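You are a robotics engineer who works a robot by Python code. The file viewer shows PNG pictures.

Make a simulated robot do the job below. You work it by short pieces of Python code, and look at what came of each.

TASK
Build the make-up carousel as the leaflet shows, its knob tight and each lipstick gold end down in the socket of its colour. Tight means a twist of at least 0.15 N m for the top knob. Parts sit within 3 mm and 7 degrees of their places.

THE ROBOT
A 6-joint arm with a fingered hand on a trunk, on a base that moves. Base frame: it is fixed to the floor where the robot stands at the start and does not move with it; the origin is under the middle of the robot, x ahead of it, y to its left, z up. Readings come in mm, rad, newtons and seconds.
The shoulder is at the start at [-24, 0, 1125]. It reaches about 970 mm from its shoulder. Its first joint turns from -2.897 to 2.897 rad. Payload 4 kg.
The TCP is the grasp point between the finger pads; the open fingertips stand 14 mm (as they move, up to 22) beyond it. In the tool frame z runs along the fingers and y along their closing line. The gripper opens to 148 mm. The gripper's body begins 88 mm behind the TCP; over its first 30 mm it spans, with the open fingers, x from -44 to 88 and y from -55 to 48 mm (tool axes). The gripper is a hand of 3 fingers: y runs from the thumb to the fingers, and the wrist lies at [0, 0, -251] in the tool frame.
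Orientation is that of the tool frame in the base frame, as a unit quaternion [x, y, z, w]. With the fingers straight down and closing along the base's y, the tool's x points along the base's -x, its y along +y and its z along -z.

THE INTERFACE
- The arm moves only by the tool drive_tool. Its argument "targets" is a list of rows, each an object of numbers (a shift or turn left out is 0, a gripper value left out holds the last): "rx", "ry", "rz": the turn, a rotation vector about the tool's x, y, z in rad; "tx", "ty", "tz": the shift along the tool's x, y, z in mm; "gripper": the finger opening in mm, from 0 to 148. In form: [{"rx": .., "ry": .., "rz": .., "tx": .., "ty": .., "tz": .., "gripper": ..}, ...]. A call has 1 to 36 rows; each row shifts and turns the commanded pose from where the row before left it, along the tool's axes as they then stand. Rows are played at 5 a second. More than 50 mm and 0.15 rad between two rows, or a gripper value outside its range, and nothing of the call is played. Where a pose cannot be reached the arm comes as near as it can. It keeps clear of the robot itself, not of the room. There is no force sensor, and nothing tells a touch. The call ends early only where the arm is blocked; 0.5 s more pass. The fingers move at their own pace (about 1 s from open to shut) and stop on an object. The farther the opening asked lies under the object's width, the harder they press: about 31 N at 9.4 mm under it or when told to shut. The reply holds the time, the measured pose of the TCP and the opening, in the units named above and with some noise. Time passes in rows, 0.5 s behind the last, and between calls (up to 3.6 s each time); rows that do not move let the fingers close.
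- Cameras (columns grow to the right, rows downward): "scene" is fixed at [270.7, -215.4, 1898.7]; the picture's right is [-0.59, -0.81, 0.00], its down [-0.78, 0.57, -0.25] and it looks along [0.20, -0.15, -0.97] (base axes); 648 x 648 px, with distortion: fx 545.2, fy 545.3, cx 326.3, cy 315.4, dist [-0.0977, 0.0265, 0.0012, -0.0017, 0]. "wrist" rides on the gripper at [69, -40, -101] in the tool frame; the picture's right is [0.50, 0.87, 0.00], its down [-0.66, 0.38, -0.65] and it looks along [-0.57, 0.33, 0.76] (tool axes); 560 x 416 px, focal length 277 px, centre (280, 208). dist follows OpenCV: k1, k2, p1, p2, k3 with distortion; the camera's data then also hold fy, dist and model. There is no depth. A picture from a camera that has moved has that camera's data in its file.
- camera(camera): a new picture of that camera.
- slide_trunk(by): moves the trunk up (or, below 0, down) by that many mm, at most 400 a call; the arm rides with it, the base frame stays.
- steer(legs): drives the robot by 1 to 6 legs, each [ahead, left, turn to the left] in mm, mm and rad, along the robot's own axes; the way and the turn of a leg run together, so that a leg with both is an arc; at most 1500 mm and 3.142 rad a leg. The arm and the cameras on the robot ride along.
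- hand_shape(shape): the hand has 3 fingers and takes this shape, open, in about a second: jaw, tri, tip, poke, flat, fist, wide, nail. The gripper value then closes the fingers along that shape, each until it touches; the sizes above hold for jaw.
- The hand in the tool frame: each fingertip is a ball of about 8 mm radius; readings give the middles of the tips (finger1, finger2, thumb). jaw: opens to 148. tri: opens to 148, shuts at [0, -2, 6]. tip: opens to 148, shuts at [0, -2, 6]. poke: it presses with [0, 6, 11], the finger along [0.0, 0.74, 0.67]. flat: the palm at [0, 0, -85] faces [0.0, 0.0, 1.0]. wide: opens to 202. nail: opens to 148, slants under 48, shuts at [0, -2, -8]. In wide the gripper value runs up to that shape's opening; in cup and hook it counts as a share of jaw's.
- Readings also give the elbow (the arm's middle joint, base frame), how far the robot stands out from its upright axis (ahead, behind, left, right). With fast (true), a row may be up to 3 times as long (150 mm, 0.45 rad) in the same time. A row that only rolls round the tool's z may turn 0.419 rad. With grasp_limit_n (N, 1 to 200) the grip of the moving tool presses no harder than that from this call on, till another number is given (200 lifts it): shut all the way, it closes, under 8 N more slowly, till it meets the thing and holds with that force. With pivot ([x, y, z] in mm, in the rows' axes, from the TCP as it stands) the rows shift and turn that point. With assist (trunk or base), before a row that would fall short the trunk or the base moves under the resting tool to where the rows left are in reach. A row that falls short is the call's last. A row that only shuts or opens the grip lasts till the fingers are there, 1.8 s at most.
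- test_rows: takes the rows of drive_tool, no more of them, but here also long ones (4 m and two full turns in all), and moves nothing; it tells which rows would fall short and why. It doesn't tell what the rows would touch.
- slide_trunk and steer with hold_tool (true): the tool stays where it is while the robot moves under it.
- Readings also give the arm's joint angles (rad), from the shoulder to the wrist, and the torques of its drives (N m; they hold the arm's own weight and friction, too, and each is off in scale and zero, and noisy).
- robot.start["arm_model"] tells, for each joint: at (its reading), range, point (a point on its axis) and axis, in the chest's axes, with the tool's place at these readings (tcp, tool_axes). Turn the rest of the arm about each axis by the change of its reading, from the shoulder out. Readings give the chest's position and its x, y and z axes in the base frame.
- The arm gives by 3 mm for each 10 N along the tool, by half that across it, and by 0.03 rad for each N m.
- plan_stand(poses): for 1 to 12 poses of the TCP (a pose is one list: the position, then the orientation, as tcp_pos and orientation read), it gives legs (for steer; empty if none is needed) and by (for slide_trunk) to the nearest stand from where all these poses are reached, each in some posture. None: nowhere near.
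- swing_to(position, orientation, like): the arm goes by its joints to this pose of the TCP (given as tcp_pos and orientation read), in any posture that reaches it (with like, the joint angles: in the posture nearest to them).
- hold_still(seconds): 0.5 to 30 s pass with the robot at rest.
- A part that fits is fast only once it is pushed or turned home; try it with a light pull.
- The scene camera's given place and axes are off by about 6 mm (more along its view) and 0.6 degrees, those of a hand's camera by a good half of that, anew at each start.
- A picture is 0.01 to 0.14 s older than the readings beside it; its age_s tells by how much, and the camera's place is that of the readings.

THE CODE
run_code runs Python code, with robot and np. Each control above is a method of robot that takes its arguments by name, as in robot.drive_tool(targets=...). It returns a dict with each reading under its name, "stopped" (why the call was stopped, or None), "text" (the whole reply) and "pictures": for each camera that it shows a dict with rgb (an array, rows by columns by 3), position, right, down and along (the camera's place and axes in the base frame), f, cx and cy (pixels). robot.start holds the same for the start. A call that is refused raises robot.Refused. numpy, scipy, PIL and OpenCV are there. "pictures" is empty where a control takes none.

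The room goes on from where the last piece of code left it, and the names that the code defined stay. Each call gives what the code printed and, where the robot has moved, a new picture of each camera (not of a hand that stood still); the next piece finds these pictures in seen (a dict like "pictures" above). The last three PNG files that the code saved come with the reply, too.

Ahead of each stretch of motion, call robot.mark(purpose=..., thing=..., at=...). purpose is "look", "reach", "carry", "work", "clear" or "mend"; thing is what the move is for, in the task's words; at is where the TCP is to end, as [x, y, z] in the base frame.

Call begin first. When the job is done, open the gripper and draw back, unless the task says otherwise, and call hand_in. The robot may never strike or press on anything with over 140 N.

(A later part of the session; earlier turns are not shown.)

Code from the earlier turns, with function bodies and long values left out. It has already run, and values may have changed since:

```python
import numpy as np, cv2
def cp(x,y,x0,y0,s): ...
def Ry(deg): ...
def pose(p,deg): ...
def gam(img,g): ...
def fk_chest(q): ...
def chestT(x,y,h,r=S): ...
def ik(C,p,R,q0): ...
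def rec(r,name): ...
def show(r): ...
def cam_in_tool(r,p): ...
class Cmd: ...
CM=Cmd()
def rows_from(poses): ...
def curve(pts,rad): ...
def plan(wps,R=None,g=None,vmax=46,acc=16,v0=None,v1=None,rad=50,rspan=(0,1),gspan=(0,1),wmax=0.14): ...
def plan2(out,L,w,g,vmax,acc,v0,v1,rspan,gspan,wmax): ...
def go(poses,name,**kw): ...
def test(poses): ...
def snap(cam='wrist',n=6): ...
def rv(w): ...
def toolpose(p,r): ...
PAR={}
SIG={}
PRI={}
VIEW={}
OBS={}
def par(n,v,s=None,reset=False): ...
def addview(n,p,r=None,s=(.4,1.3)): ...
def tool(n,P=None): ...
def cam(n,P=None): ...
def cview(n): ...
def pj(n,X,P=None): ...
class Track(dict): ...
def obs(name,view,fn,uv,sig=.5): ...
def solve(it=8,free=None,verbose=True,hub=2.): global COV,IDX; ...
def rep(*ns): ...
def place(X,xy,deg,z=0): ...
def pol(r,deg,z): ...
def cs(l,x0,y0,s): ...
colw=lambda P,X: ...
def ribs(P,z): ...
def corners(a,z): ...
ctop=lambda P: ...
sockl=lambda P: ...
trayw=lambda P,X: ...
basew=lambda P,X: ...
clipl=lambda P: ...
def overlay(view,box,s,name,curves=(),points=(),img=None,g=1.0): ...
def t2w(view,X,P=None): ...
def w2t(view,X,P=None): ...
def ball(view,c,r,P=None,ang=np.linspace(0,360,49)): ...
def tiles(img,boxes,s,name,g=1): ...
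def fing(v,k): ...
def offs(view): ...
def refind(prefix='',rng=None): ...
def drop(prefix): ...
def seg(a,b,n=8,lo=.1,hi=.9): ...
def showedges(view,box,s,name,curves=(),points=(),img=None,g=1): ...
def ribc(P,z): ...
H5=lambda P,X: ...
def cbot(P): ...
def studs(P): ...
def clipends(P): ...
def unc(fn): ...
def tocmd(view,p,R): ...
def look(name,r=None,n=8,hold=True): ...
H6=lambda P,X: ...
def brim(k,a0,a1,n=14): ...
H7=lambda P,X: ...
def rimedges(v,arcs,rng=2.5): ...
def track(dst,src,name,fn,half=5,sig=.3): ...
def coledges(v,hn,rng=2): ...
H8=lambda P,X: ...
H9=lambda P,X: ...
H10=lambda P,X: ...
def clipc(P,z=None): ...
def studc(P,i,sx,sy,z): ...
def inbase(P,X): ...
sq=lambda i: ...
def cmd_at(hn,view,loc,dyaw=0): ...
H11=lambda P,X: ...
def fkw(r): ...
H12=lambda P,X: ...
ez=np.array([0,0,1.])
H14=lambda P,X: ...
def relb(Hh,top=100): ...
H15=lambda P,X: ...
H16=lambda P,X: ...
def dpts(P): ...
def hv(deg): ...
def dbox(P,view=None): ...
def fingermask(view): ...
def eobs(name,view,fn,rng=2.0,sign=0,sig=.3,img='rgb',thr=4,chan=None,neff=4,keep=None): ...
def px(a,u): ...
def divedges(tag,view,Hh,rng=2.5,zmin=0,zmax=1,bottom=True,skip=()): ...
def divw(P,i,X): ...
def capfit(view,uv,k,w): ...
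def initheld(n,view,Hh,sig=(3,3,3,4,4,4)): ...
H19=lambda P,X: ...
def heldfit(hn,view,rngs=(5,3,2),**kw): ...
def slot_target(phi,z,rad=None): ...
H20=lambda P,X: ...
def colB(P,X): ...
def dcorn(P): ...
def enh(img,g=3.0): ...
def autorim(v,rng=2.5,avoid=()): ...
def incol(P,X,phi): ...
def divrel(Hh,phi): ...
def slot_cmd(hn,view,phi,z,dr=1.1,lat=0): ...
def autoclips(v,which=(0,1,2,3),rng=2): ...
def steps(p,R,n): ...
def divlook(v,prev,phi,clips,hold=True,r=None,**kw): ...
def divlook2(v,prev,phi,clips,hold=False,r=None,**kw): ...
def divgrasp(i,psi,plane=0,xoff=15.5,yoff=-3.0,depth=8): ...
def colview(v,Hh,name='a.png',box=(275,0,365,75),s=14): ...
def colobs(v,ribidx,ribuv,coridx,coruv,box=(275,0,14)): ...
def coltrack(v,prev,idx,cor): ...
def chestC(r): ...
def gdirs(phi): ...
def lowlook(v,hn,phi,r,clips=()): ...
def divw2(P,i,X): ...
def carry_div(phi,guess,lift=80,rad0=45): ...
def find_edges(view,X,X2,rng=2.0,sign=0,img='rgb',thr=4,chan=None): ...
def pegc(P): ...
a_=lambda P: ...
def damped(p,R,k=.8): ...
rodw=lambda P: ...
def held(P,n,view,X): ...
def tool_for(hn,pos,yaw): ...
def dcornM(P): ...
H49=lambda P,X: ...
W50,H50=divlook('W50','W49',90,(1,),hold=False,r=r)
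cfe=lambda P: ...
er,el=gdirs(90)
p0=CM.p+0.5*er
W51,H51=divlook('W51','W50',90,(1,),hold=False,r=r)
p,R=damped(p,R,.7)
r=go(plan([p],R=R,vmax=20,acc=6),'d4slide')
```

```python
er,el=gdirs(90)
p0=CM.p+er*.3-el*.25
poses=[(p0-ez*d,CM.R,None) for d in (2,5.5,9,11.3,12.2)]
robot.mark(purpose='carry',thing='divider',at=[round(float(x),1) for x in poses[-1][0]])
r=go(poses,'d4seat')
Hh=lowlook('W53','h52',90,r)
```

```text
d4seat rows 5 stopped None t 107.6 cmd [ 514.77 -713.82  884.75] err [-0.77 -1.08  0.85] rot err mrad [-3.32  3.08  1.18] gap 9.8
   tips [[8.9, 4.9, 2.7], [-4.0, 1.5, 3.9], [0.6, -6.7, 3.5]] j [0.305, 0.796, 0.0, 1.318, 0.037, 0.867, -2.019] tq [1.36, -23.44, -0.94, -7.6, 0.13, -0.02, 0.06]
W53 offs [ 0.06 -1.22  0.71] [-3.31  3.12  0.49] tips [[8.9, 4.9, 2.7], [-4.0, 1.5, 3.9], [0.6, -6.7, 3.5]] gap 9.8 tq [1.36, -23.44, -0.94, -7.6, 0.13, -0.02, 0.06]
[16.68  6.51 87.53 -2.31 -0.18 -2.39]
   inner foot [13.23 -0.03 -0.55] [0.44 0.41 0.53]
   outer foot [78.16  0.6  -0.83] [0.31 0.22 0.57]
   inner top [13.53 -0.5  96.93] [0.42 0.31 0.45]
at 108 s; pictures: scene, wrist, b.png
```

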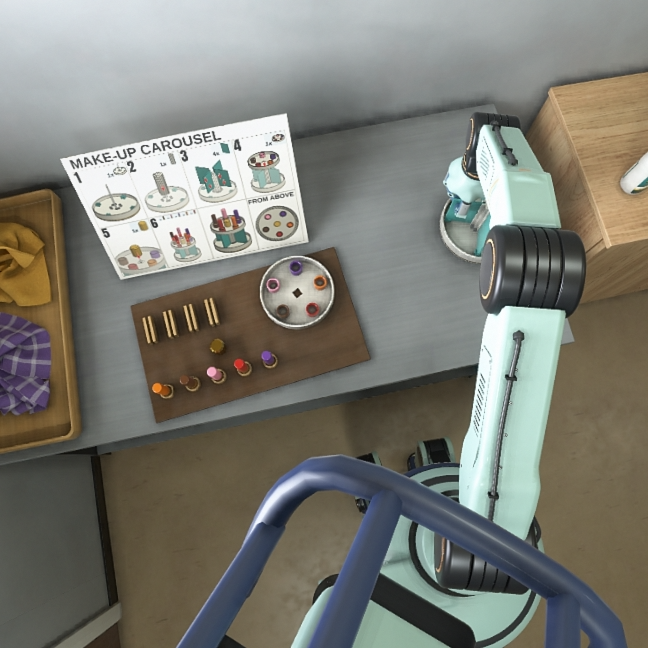

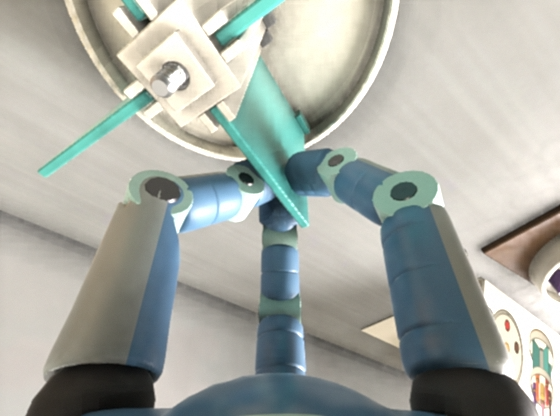

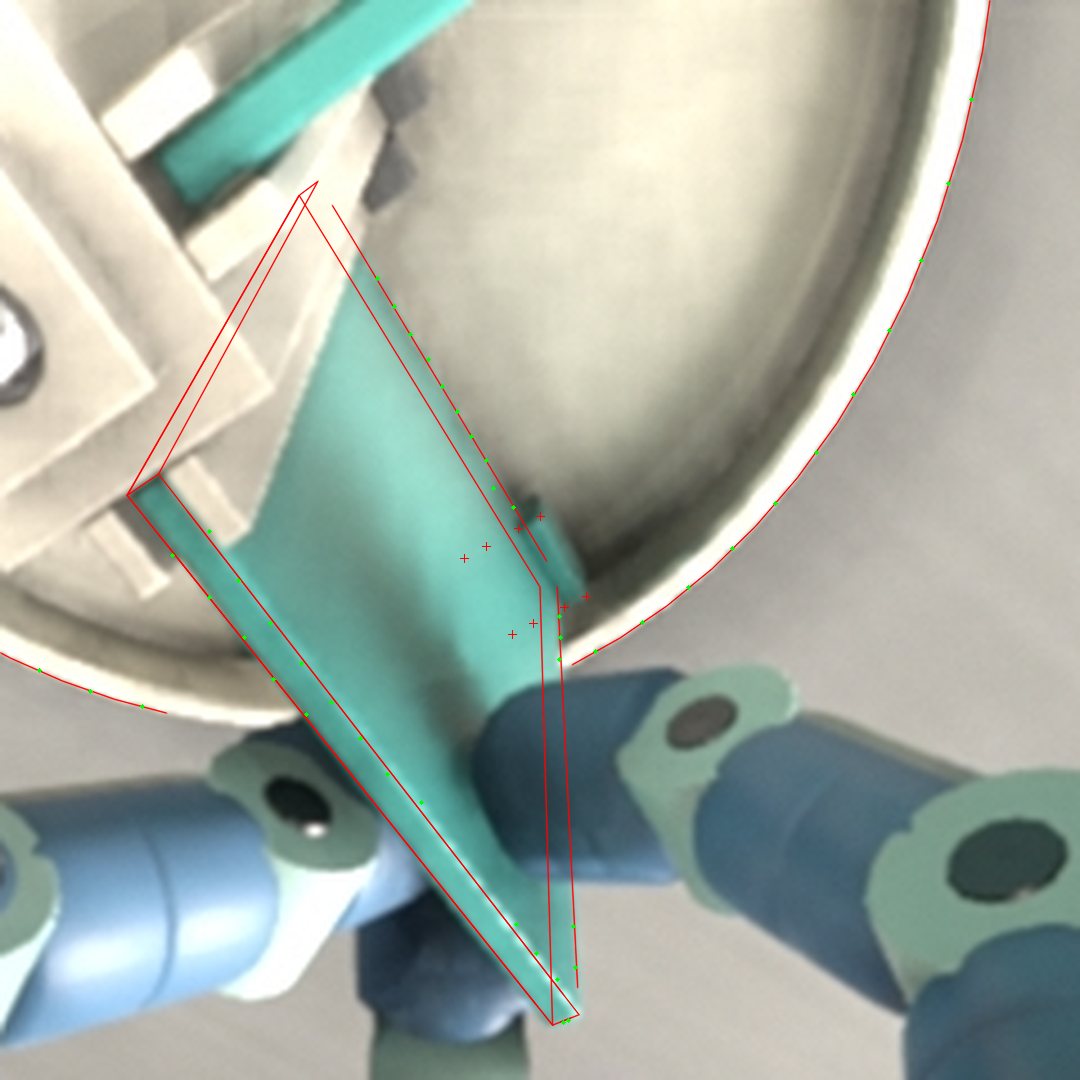

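```python
print(PAR['tray'],PAR['zm'] if 'zm' in PAR else None)
rel=[(CM.p.copy(),CM.R,22)]
CM.g=22
hov=np.array([PAR['tray'][0]-1,PAR['tray'][1]+.7,880])
ps=plan([CM.p+ez*85,np.array([560,-450,950.]),hov],R=10,g=148,gspan=(.25,.95),rspan=(.15,1),rad=45)
for q in ps: print(q[0],q[2])
print(test(rel+ps))
```

```text
[ 578.23 -343.15    2.62] [786.64]
[ 514.77 -713.82  896.01] None
[ 514.77 -713.82  922.09] None
[ 516.92 -701.29  958.86] None
[ 524.11 -659.37  965.68] None
[ 531.57 -615.85  962.42] 41.67816528486414
[ 539.03 -572.34  959.16] 58.90392823192935
[ 546.49 -528.83  955.9 ] 76.12969117899453
[ 553.94 -485.34  952.4 ] 93.35545412605971
[ 561.02 -443.14  941.55] 110.58121707312333
[ 567.25 -404.77  920.56] 127.80698002018615
[ 572.52 -371.86  899.14] 143.22128711553628
[ 575.86 -351.    885.57] 148
[ 577.23 -342.45  880.  ] 148
14 every row is in reach
fingertips at the last pose, as now bent (base frame): [[568.0, -339.0, 878.0], [582.0, -341.0, 877.0], [579.0, -349.0, 878.0]]
None
at 108 s; pictures: scene, wrist
```

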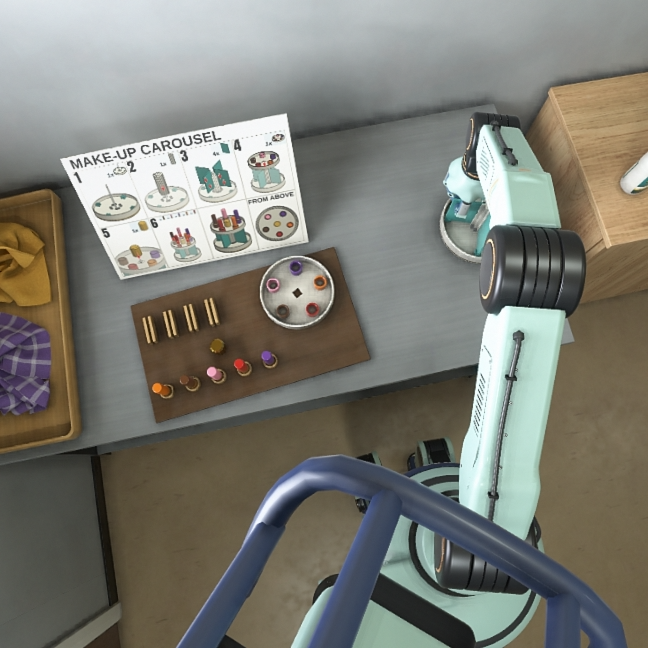

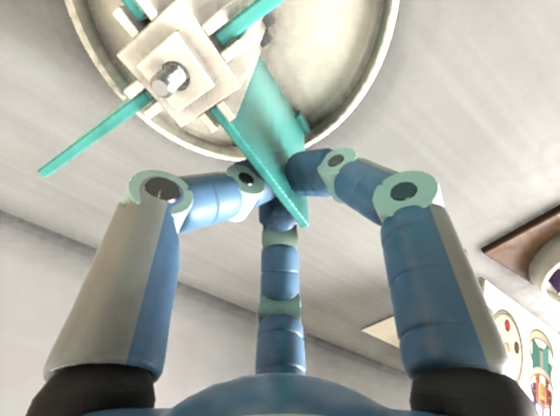

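```python
def mk(purpose,thing,p): robot.mark(purpose=purpose,thing=thing,at=[round(float(x),1) for x in p])
up=CM.p+ez*65
mk('clear','divider',up)
r=go(rel+plan([up],v1=25),'d4rel')
w=look('W54',r,hold=False)
ps=plan([np.array([522,-660,962.]),np.array([560,-450,950.]),hov],R=10,g=148,gspan=(.1,.95),rad=45)
mk('reach','top tray',hov)
r=go(ps,'totray')
r=robot.hand_shape(shape='wide');print(r['text']);CM.g=202
w=look('W55',r,hold=False)
from PIL import Image
Image.fromarray(VIEW['W54']['p']['rgb']).resize((1120,832),Image.LANCZOS).save('a.png')
Image.fromarray(VIEW['W55']['p']['rgb']).resize((1120,832),Image.LANCZOS).save('b.png')
```

```text
d4rel rows 4 stopped None t 109.5 cmd [ 514.77 -713.82  949.75] err [-1.97  0.22  0.35] rot err mrad [-4.95  5.3  -2.82] gap 21.8
   tips [[17.5, 9.2, 5.9], [-15.8, 9.8, 6.1], [0.7, -19.8, 5.8]] j [0.309, 0.7, 0.0, 1.3, 0.035, 0.977, -2.018] tq [1.47, -22.91, -0.72, -8.61, 0.1, 0.15, 0.05]
W54 offs [-1.59  0.05 -0.66] [-3.89  3.58 -1.97] tips [[17.5, 9.2, 5.9], [-15.8, 9.8, 6.1], [0.7, -19.8, 5.8]] gap 21.8 tq [1.47, -22.91, -0.72, -8.61, 0.1, 0.15, 0.05]
totray rows 12 stopped None t 112.3 cmd [ 577.23 -342.45  880.  ] err [-0.83  0.85 -0.9 ] rot err mrad [-2.34  3.81 -2.27] gap 147.2
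   tips [[71.3, 40.7, 6.2], [-71.0, 41.5, 6.6], [-0.4, -82.0, 6.3]] j [-0.344, 0.625, 0.0, 1.703, -0.077, 0.693, -1.766] tq [0.28, -21.51, -0.92, -6.47, 0.15, 0.01, 0.08]
time_s: 113.2
tcp_pos: [576.2, -342.1, 879.6]
orientation: [-0.086, 0.996, 0.0, -0.001]
finger_gap: 202.2
shape: wide
fingertips: [[95.4, 54.4, -11.2], [-94.9, 54.4, -10.9], [-0.3, -109.3, -12.8]]
joint angles: [-0.342, 0.625, 0.0, 1.705, -0.073, 0.693, -1.77]
joint torques: [-0.05, -20.7, -1.02, -6.96, 0.11, 0.04, 0.06]
elbow: [328.6, -332.4, 1372.2]
trunk travel left (down, up): [-275.0, 42.0]
robot x, y, heading: [71.4, -308.1, -0.42]
stands out: [550.0, 278.0, 359.0, 260.0]
chest position: [20.8, -284.8, 1129.9]
chest axes: [[0.9039, -0.4068, -0.1322], [0.4104, 0.9119, 0.0], [0.1206, -0.0543, 0.9912]]
W55 offs [-0.56  0.2  -0.5 ] [-0.81  2.64 -1.84] tips [[95.4, 54.4, -11.2], [-94.9, 54.4, -10.9], [-0.3, -109.3, -12.8]] gap 202.2 tq [-0.05, -20.7, -1.02, -6.96, 0.11, 0.04, 0.06]
at 113 s; pictures: scene, wrist, a.png, b.png
```

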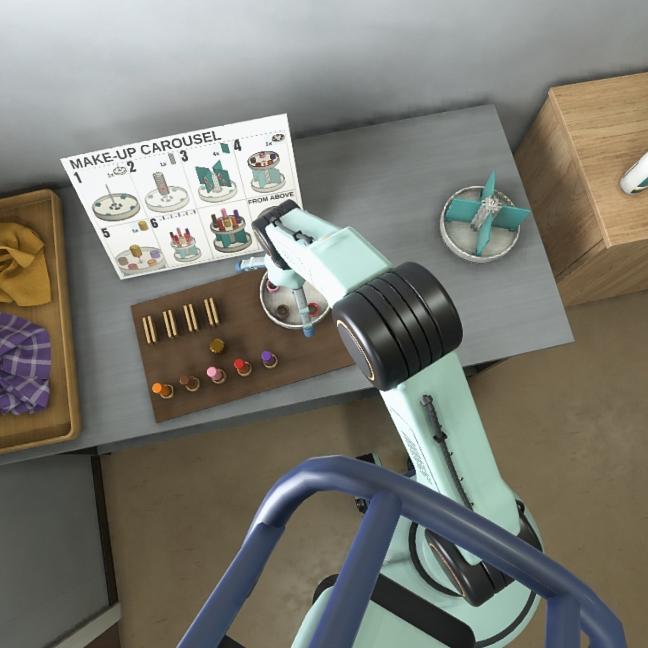

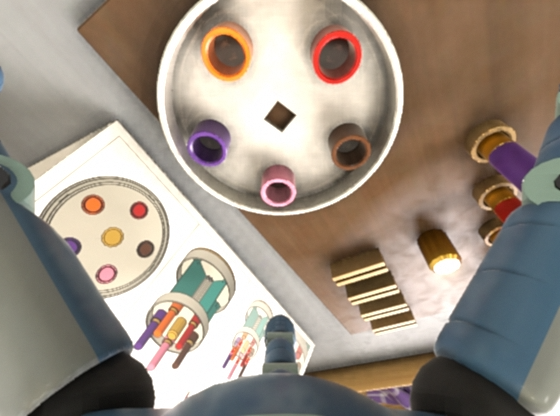

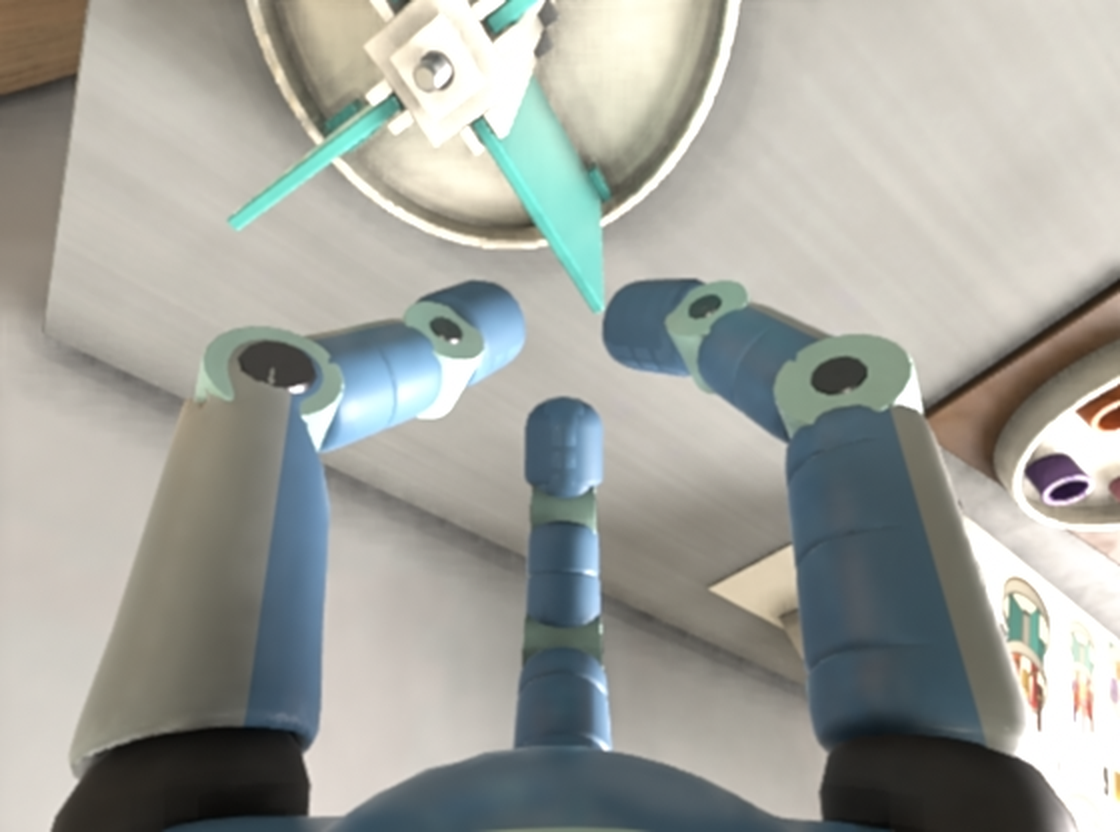

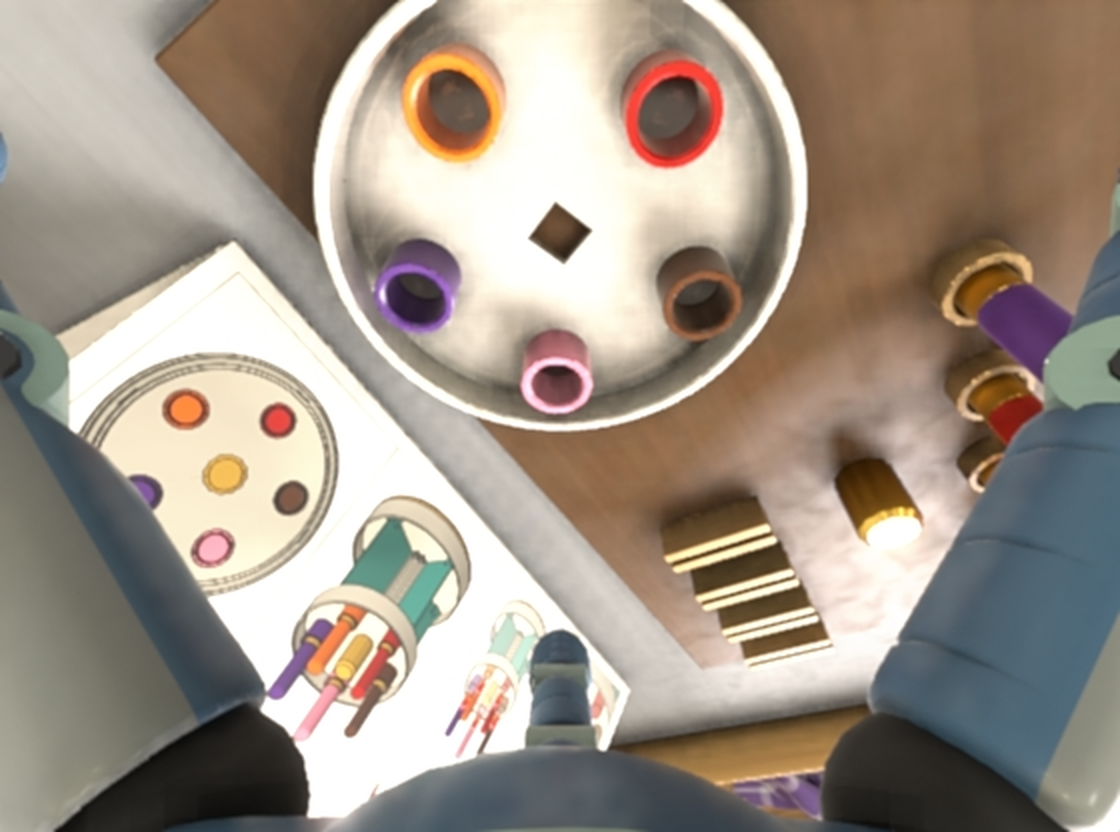

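```python
print([k for k in OBS if any(s in k for s in ('tray','sock','hole','knob','lip'))])
par('tRo',[76],5);par('tRi',[72.5],5);par('tzr',[22],8);par('tso',[13],3);par('tsi',[10],3)
circ=lambda r,z,a0=0,a1=360,n=72,c=(0,0):pol(r,np.linspace(a0,a1,n+1),z)+[c[0],c[1],0]
def traycurves(P):
    cs_=[circ(P['tRo'][0],P['tzr'][0]),circ(P['tRi'][0],P['tzr'][0]),corners(P['th'][0],P['tzf'][0])[[0,1,2,3,0]]]
    for s in sockl(P): cs_+=[circ(P['tso'][0],s[2],c=s,n=30),circ(P['tsi'][0],s[2],c=s,n=30)]
    return cs_
overlay('W55',(145,0,415,225),4,'a.png',[trayw(PAR,c) for c in traycurves(PAR)],img=VIEW['W55']['p']['dark'],g=1.5)
overlay('W55',(145,0,415,225),4,'b.png',img=VIEW['W55']['p']['dark'],g=2)
overlay('S',(250,245,345,340),10,'c.png',[trayw(PAR,c) for c in traycurves(PAR)]);
```

```text
['W2 hole', 'W0 hole', 'S hole', 'W2 sock', 'W0 sock', 'S sock', 'W2 thole', 'S thole', 'W1 clips', 'S clips', 'W2 knob', 'S knob', 'W3 hole', 'W3 thole', 'W3 sock', 'W5 hole', 'W5 clips', 'W6 clips', 'W10 hole', 'W10 clipL', 'W10 clipT', 'W14 hole', 'W38 knob']
at 113 s; pictures: a.png, b.png, c.png
```

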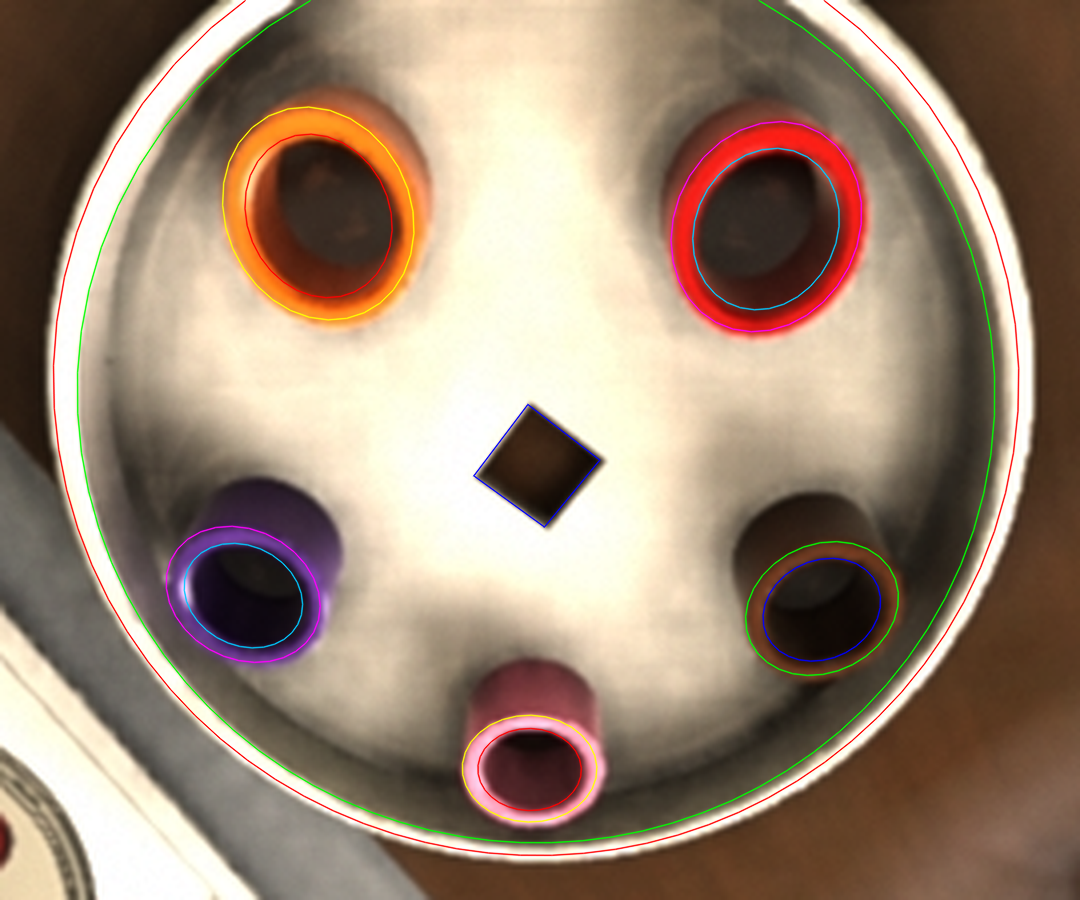

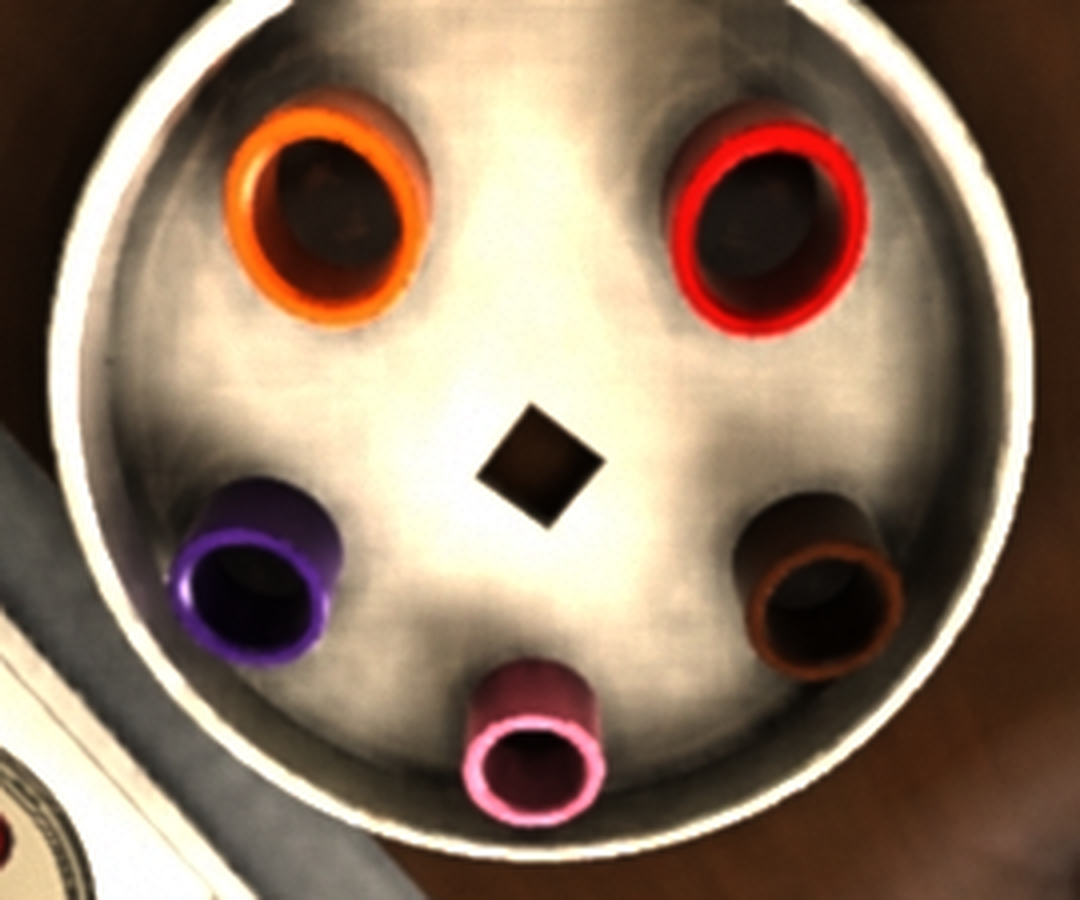

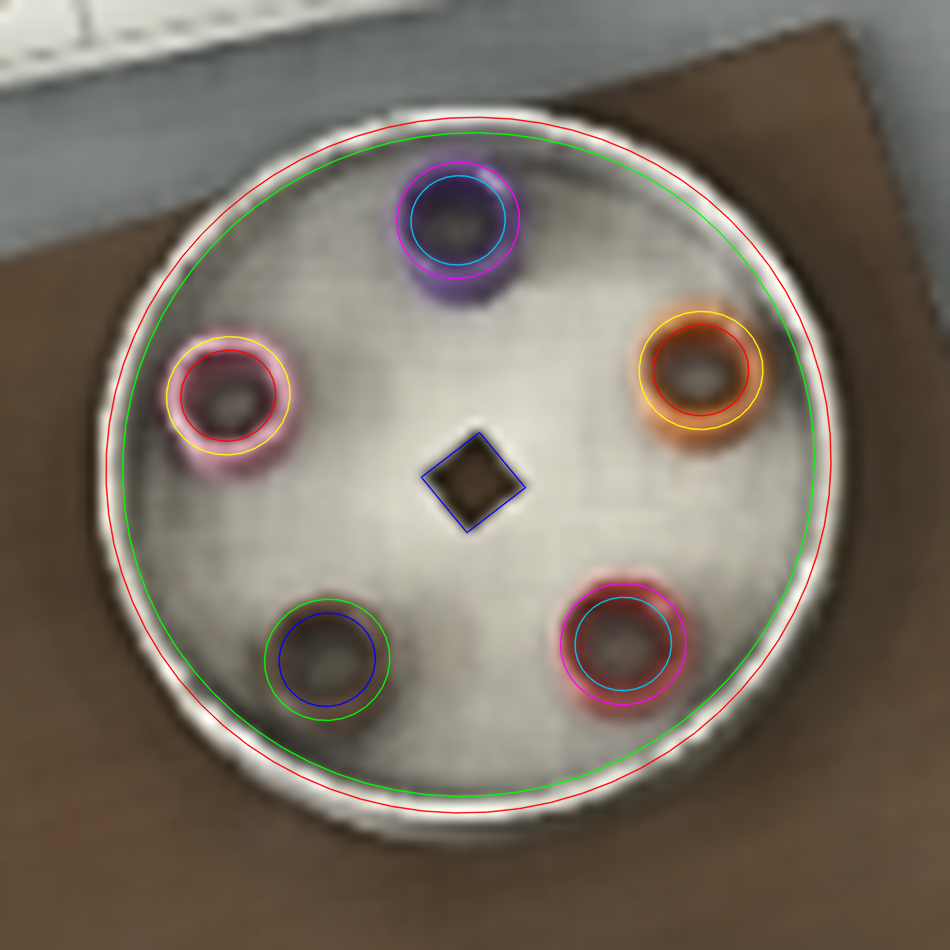

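```python
def trayedges(v,T,rng=2.5,fm=True,hole=True,holeskip=(),socks=range(5),rim=True):
    drop(v+' tr');M=fingermask(v) if fm else np.zeros(VIEW[v]['p']['rgb'].shape[:2],bool)
    keep=lambda e,n:~px(M,e)
    if rim:
      for a0 in range(0,360,45):
        eobs(f'{v} tro{a0}',v,lambda P,a0=a0:T(P,circ(P['tRo'][0],P['tzr'][0],a0,a0+45,8)),rng,-1,.3,neff=2,keep=keep,thr=8,img='dark')
    for i in socks:
        for a0 in range(0,360,90):
            eobs(f'{v} trs{i}_{a0}',v,lambda P,a0=a0,i=i:T(P,circ(P['tsi'][0],P['tzs'][0],a0,a0+90,6,sockl(P)[i])),rng*.7,1,.3,neff=1.5,keep=keep,thr=5)
    if hole:
        for i in range(4):
            if i in holeskip: continue
            eobs(f'{v} trh{i}',v,lambda P,i=i:T(P,seg(*corners(P['th'][0],P['tzf'][0])[[i,(i+1)%4]],6,.15,.85)),rng*.7,-1,.2,neff=2,thr=8,img='dark')
trayedges('W55',trayw,3.5,fm=False);solve(verbose=False);trayedges('W55',trayw,2,fm=False);solve(verbose=False)
rep('tray','tRo','tzr','tRs','tzs','tsa','tsi','th','tzf','zm')
showedges('W55',(145,0,415,225),4,'a.png',img=VIEW['W55']['p']['dark'],g=1.5)
```

```text
tray [ 578.04 -342.94    2.6 ] +- [0.32 0.21 0.68]
tRo [78.3] +- [0.22]
tzr [21.16] +- [0.49]
tRs [51.93] +- [0.13]
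tzs [24.13] +- [0.43]
tsa [-35.76] +- [0.68]
tsi [10.05] +- [0.05]
th [8.05] +- [0.05]
tzf [4.62] +- [0.46]
zm [786.59] +- [0.26]
at 113 s; pictures: a.png
```

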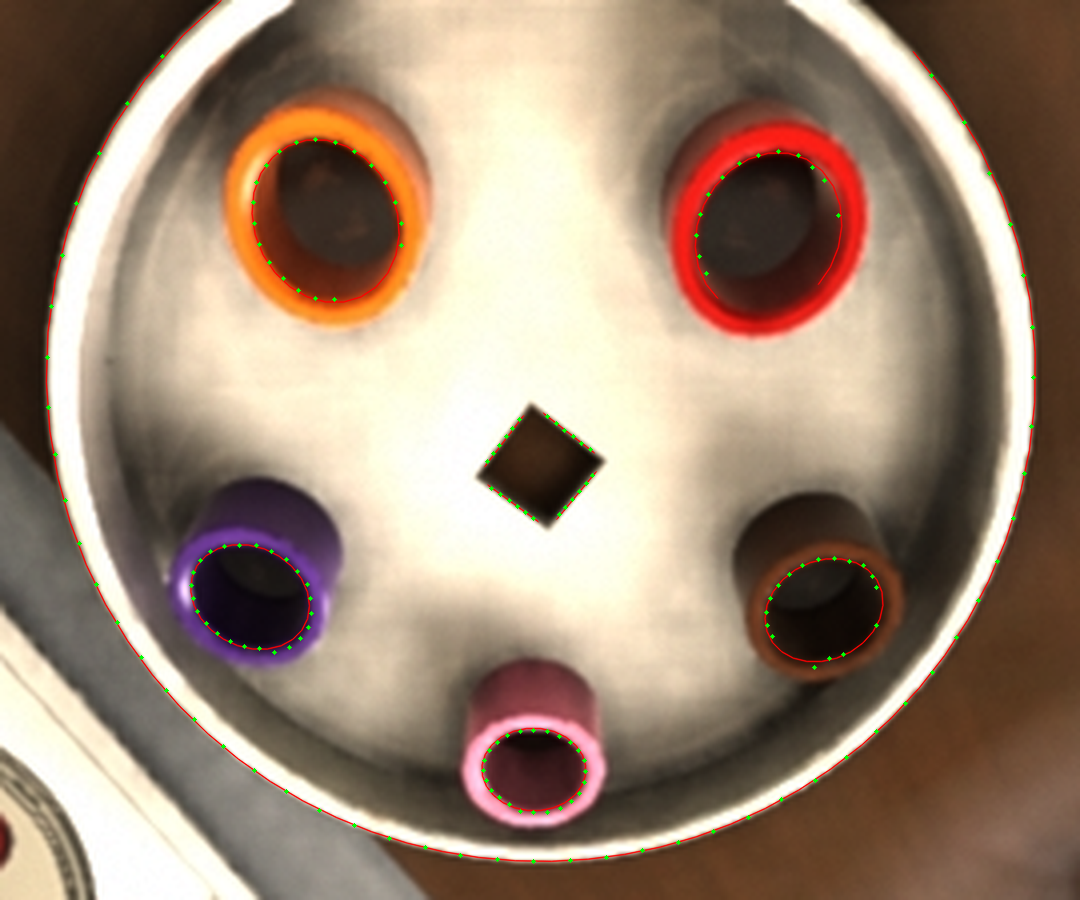

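```python
PRI['tsa'][:]=-36;SIG['tsa'][:]=.3;solve(verbose=False);rep('tray','tsa')
p,R=tocmd('W55',np.array([*PAR['tray'][:2],804.5]),Ry(10))
mk('reach','top tray',p)
r=go(plan([p],R=R,g=176,gspan=(0,.7),vmax=30,acc=9),'traydown')
w=look('W56',r,hold=False)
trayedges('W56',trayw,3.5,fm=False);solve(verbose=False);trayedges('W56',trayw,2,fm=False);solve(verbose=False)
rep('tray','tRo','tzr','tRs','tzs','tsa','tsi','th','tzf','zm')
print(w2t('W56',trayw(PAR,[[0,0,0],[0,0,PAR['tzr'][0]]])))
showedges('W56',(0,0,560,416),2,'a.png',img=VIEW['W56']['p']['dark'],g=1.2)
```

```text
tray [ 578.04 -342.94    2.8 ] +- [0.32 0.21 0.28]
tsa [-35.96] +- [0.27]
traydown rows 6 stopped None t 114.9 cmd [ 578.52 -342.64  804.62] err [ 0.98 -0.56  1.68] rot err mrad [-2.01  0.15 -4.4 ] gap 172.0
   tips [[80.6, 47.0, -1.2], [-80.8, 46.8, -1.9], [0.1, -94.7, -2.2]] j [-0.337, 0.775, 0.0, 1.682, -0.082, 0.559, -1.765] tq [-0.58, -22.06, -0.69, -5.75, 0.0, -0.01, 0.1]
W56 offs [ 1.51 -0.14  1.21] [-2.25  0.22 -3.31] tips [[80.6, 47.0, -1.2], [-80.8, 46.8, -1.9], [0.1, -94.7, -2.2]] gap 172.0 tq [-0.58, -22.06, -0.69, -5.75, 0.0, -0.01, 0.1]
tray [ 578.2  -343.06    2.66] +- [0.27 0.18 0.28]
tRo [78.38] +- [0.19]
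tzr [21.02] +- [0.42]
tRs [51.95] +- [0.12]
tzs [24.41] +- [0.4]
tsa [-35.95] +- [0.27]
tsi [10.11] +- [0.04]
th [7.94] +- [0.05]
tzf [3.97] +- [0.42]
zm [786.58] +- [0.25]
[[ 1.54 -0.48 18.84]
 [ 1.5  -0.5  -2.19]]
at 115 s; pictures: scene, wrist, a.png
```

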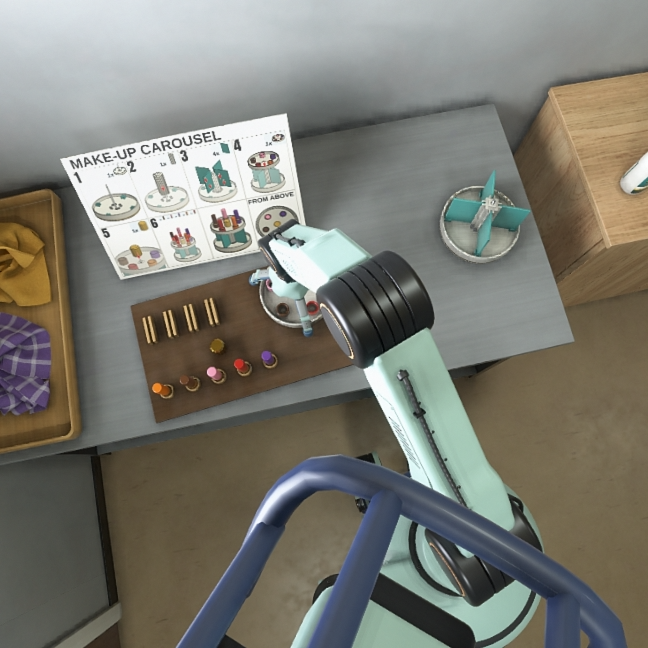

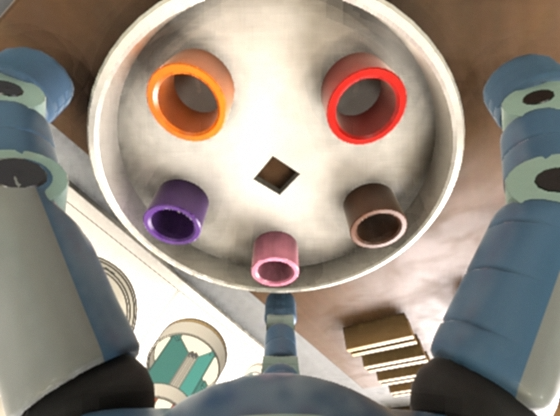

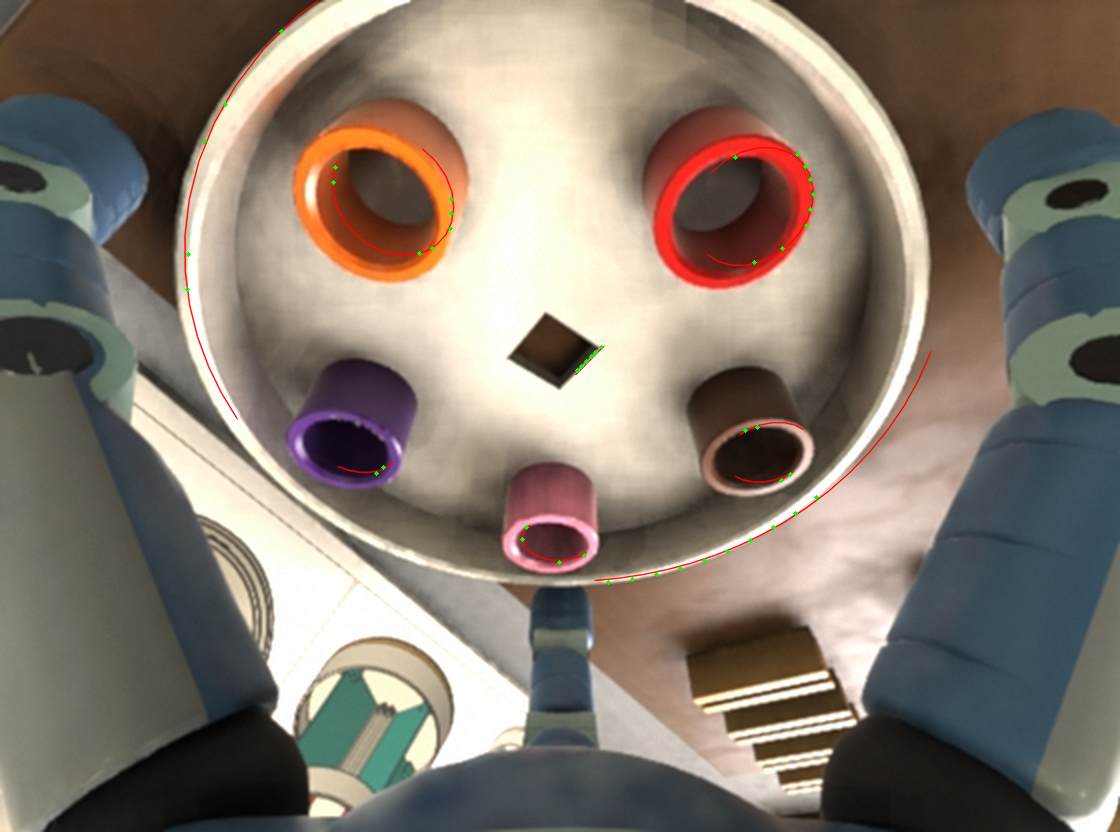

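```python
drop('W56 tr');PAR['vt_W56'][:]=0;PAR['vr_W56'][:]=0;solve(verbose=False)
overlay('W56',(70,0,490,310),2.6,'a.png',[trayw(PAR,c) for c in traycurves(PAR)],img=VIEW['W56']['p']['dark'],g=1.2)
par('tray2',[*PAR['tray'],0],(5,5,5,.3),True)
T2=lambda P,X:place(X,P['tray2'],P['tray2'][2],P['zm'][0]+P['tray2'][3])
uv=cs([(547,313),(601,347),(559,389),(508,356)],0,0,2)
print(pj('W56',T2(PAR,corners(PAR['th'][0],PAR['tzf'][0]))),uv)
print(pj('W56',T2(PAR,sockl(PAR))))
```

```text
[[280.73 151.88]
 [306.65 169.59]
 [286.32 190.14]
 [261.05 174.47]] [(273.25, 156.25), (300.25, 173.25), (279.25, 194.25), (253.75, 177.75)]
[[179.56 220.47]
 [280.65 268.2 ]
 [384.99 225.09]
 [376.94 103.82]
 [198.82  98.93]]
at 115 s; pictures: a.png
```

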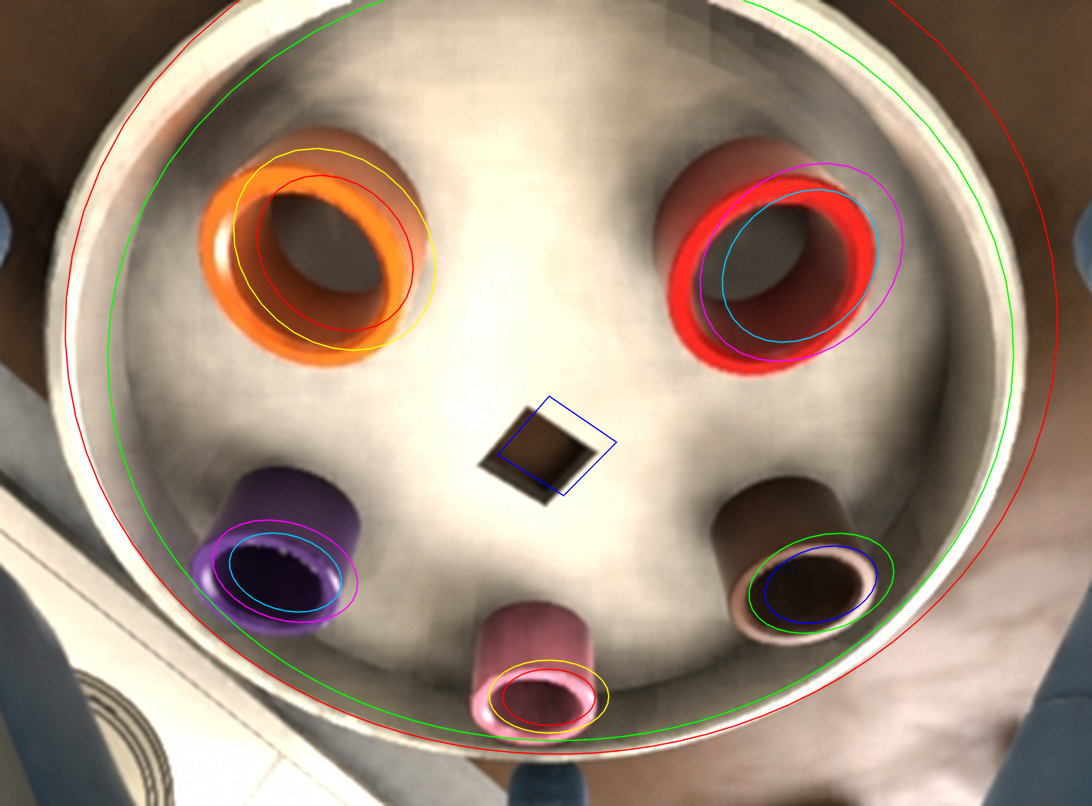

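```python
obs('W56 th','W56',lambda P:T2(P,corners(P['th'][0],P['tzf'][0])),uv,1.)
solve(free=['tray2'],verbose=False)
trayedges('W56',T2,3,fm=False);solve(free=['tray2'],verbose=False);trayedges('W56',T2,2,fm=False);drop('W56 th');solve(verbose=False)
rep('tray','tray2','tRo','tzr','tRs','tzs','tsa','tsi','th','tzf','zm','vt_W56','vr_W56')
print(w2t('W56',T2(PAR,[[0,0,0],[0,0,PAR['tzr'][0]]])))
showedges('W56',(0,0,560,416),2,'a.png',img=VIEW['W56']['p']['dark'],g=1.2)
s=snap('scene',8);addview('S2',s)
a=overlay('S2',(240,235,355,350),6,None,[trayw(PAR,c) for c in traycurves(PAR)[:1]]+[T2(PAR,c) for c in traycurves(PAR)[:1]])
b=overlay('S',(240,235,355,350),6,None,[trayw(PAR,c) for c in traycurves(PAR)[:1]]+[T2(PAR,c) for c in traycurves(PAR)[:1]])
Image.fromarray(np.hstack([a,b])).save('b.png')
```

```text
tray [ 577.95 -342.91    2.81] +- [0.31 0.2  0.27]
tray2 [ 581.71 -344.69    3.09    0.21] +- [0.43 0.42 0.27 0.26]
tRo [78.13] +- [0.19]
tzr [21.43] +- [0.42]
tRs [51.96] +- [0.13]
tzs [24.23] +- [0.41]
tsa [-35.96] +- [0.25]
tsi [10.02] +- [0.03]
th [8.13] +- [0.04]
tzf [4.95] +- [0.44]
zm [786.62] +- [0.26]
vt_W56 [-0.02  0.01 -0.37] +- [0.4  0.4  0.29]
vr_W56 [-1.02  1.6  -0.  ] +- [0.88 0.86 1.3 ]
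[[-1.31 -2.15 18.63]
 [-1.35 -2.18 -2.8 ]]
at 115 s; pictures: a.png, b.png
```

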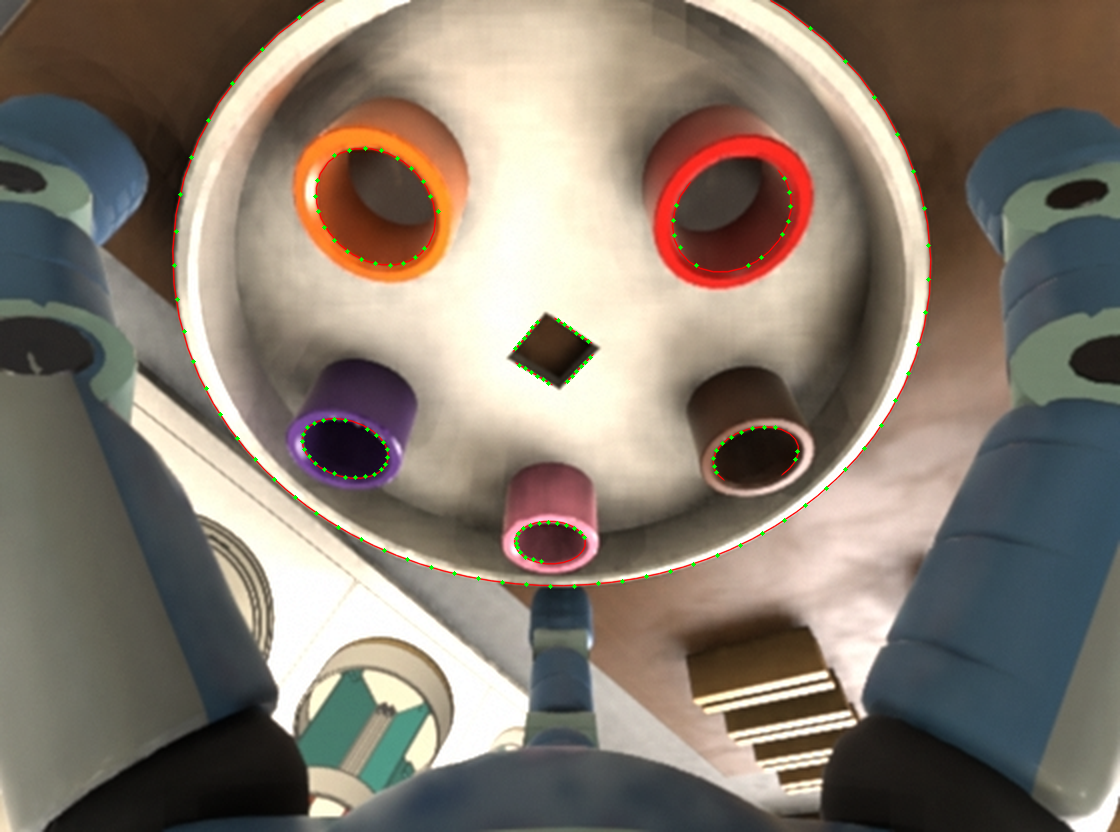

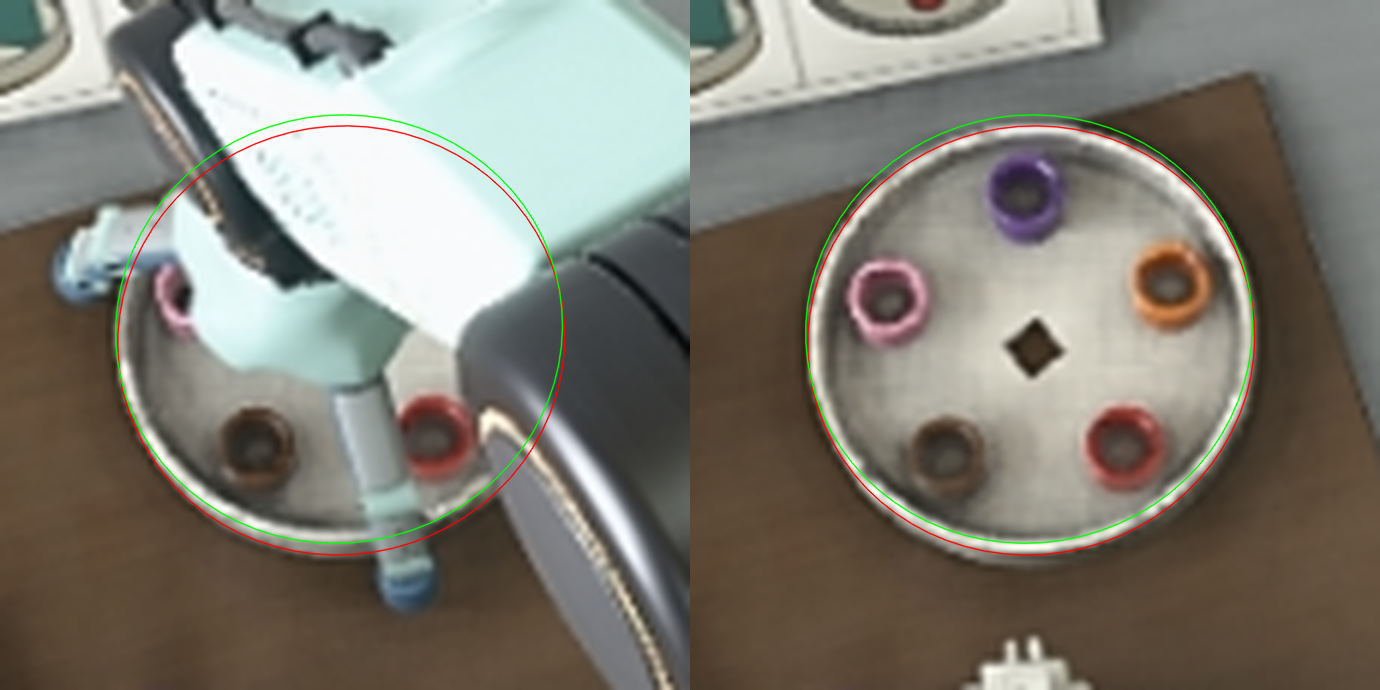

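```python
t,Rm=tool('W56');d=np.r_[PAR['tray2'][:2]-t[:2],-2.]
p=CM.p+d*[.8,.8,1]
mk('reach','top tray',p)
r=go([(p,CM.R,170),(p,CM.R,158),(p,CM.R,140),(p,CM.R,None),(p,CM.R,None)],'traygrip',grasp_limit_n=200)
w=look('W57',r,hold=False)
def heldT(n,view):
    return lambda P,X:held(P,n,view,X)
initheld('t57','W57',T2,(3,3,2,2,2,3))
Ht=heldT('t57','W57')
for g in (5,3,2): trayedges('W57',Ht,g,fm=False);solve(free=['t57'],verbose=False)
rep('t57');print(Ht(PAR,[[0,0,0]]))
showedges('W57',(0,0,560,416),2,'a.png',img=VIEW['W57']['p']['dark'],g=1.2)
```

```text
traygrip rows 5 stopped None t 117.0 cmd [ 579.88 -344.17  802.62] err [ 0.32 -1.03  0.08] rot err mrad [-2.01  0.15 -4.4 ] gap 143.0
   tips [[72.3, 41.3, 4.9], [-72.0, 40.3, 4.4], [0.2, -84.6, 2.4]] j [-0.333, 0.778, 0.0, 1.677, -0.08, 0.559, -1.768] tq [0.83, -21.12, -0.79, -6.21, -0.03, 0.08, 0.04]
W57 offs [ 0.59 -0.43  0.42] [-1.67  0.44 -3.34] tips [[72.3, 41.3, 4.9], [-72.0, 40.3, 4.4], [0.2, -84.6, 2.4]] gap 143.0 tq [0.83, -21.12, -0.79, -6.21, -0.03, 0.08, 0.04]
t57 [-0.74 -1.13 17.21  0.44  0.39  7.26] +- [0.03 0.03 0.04 0.06 0.06 0.05]
[[ 581.46 -345.58  785.83]]
at 117 s; pictures: scene, wrist, a.png
```

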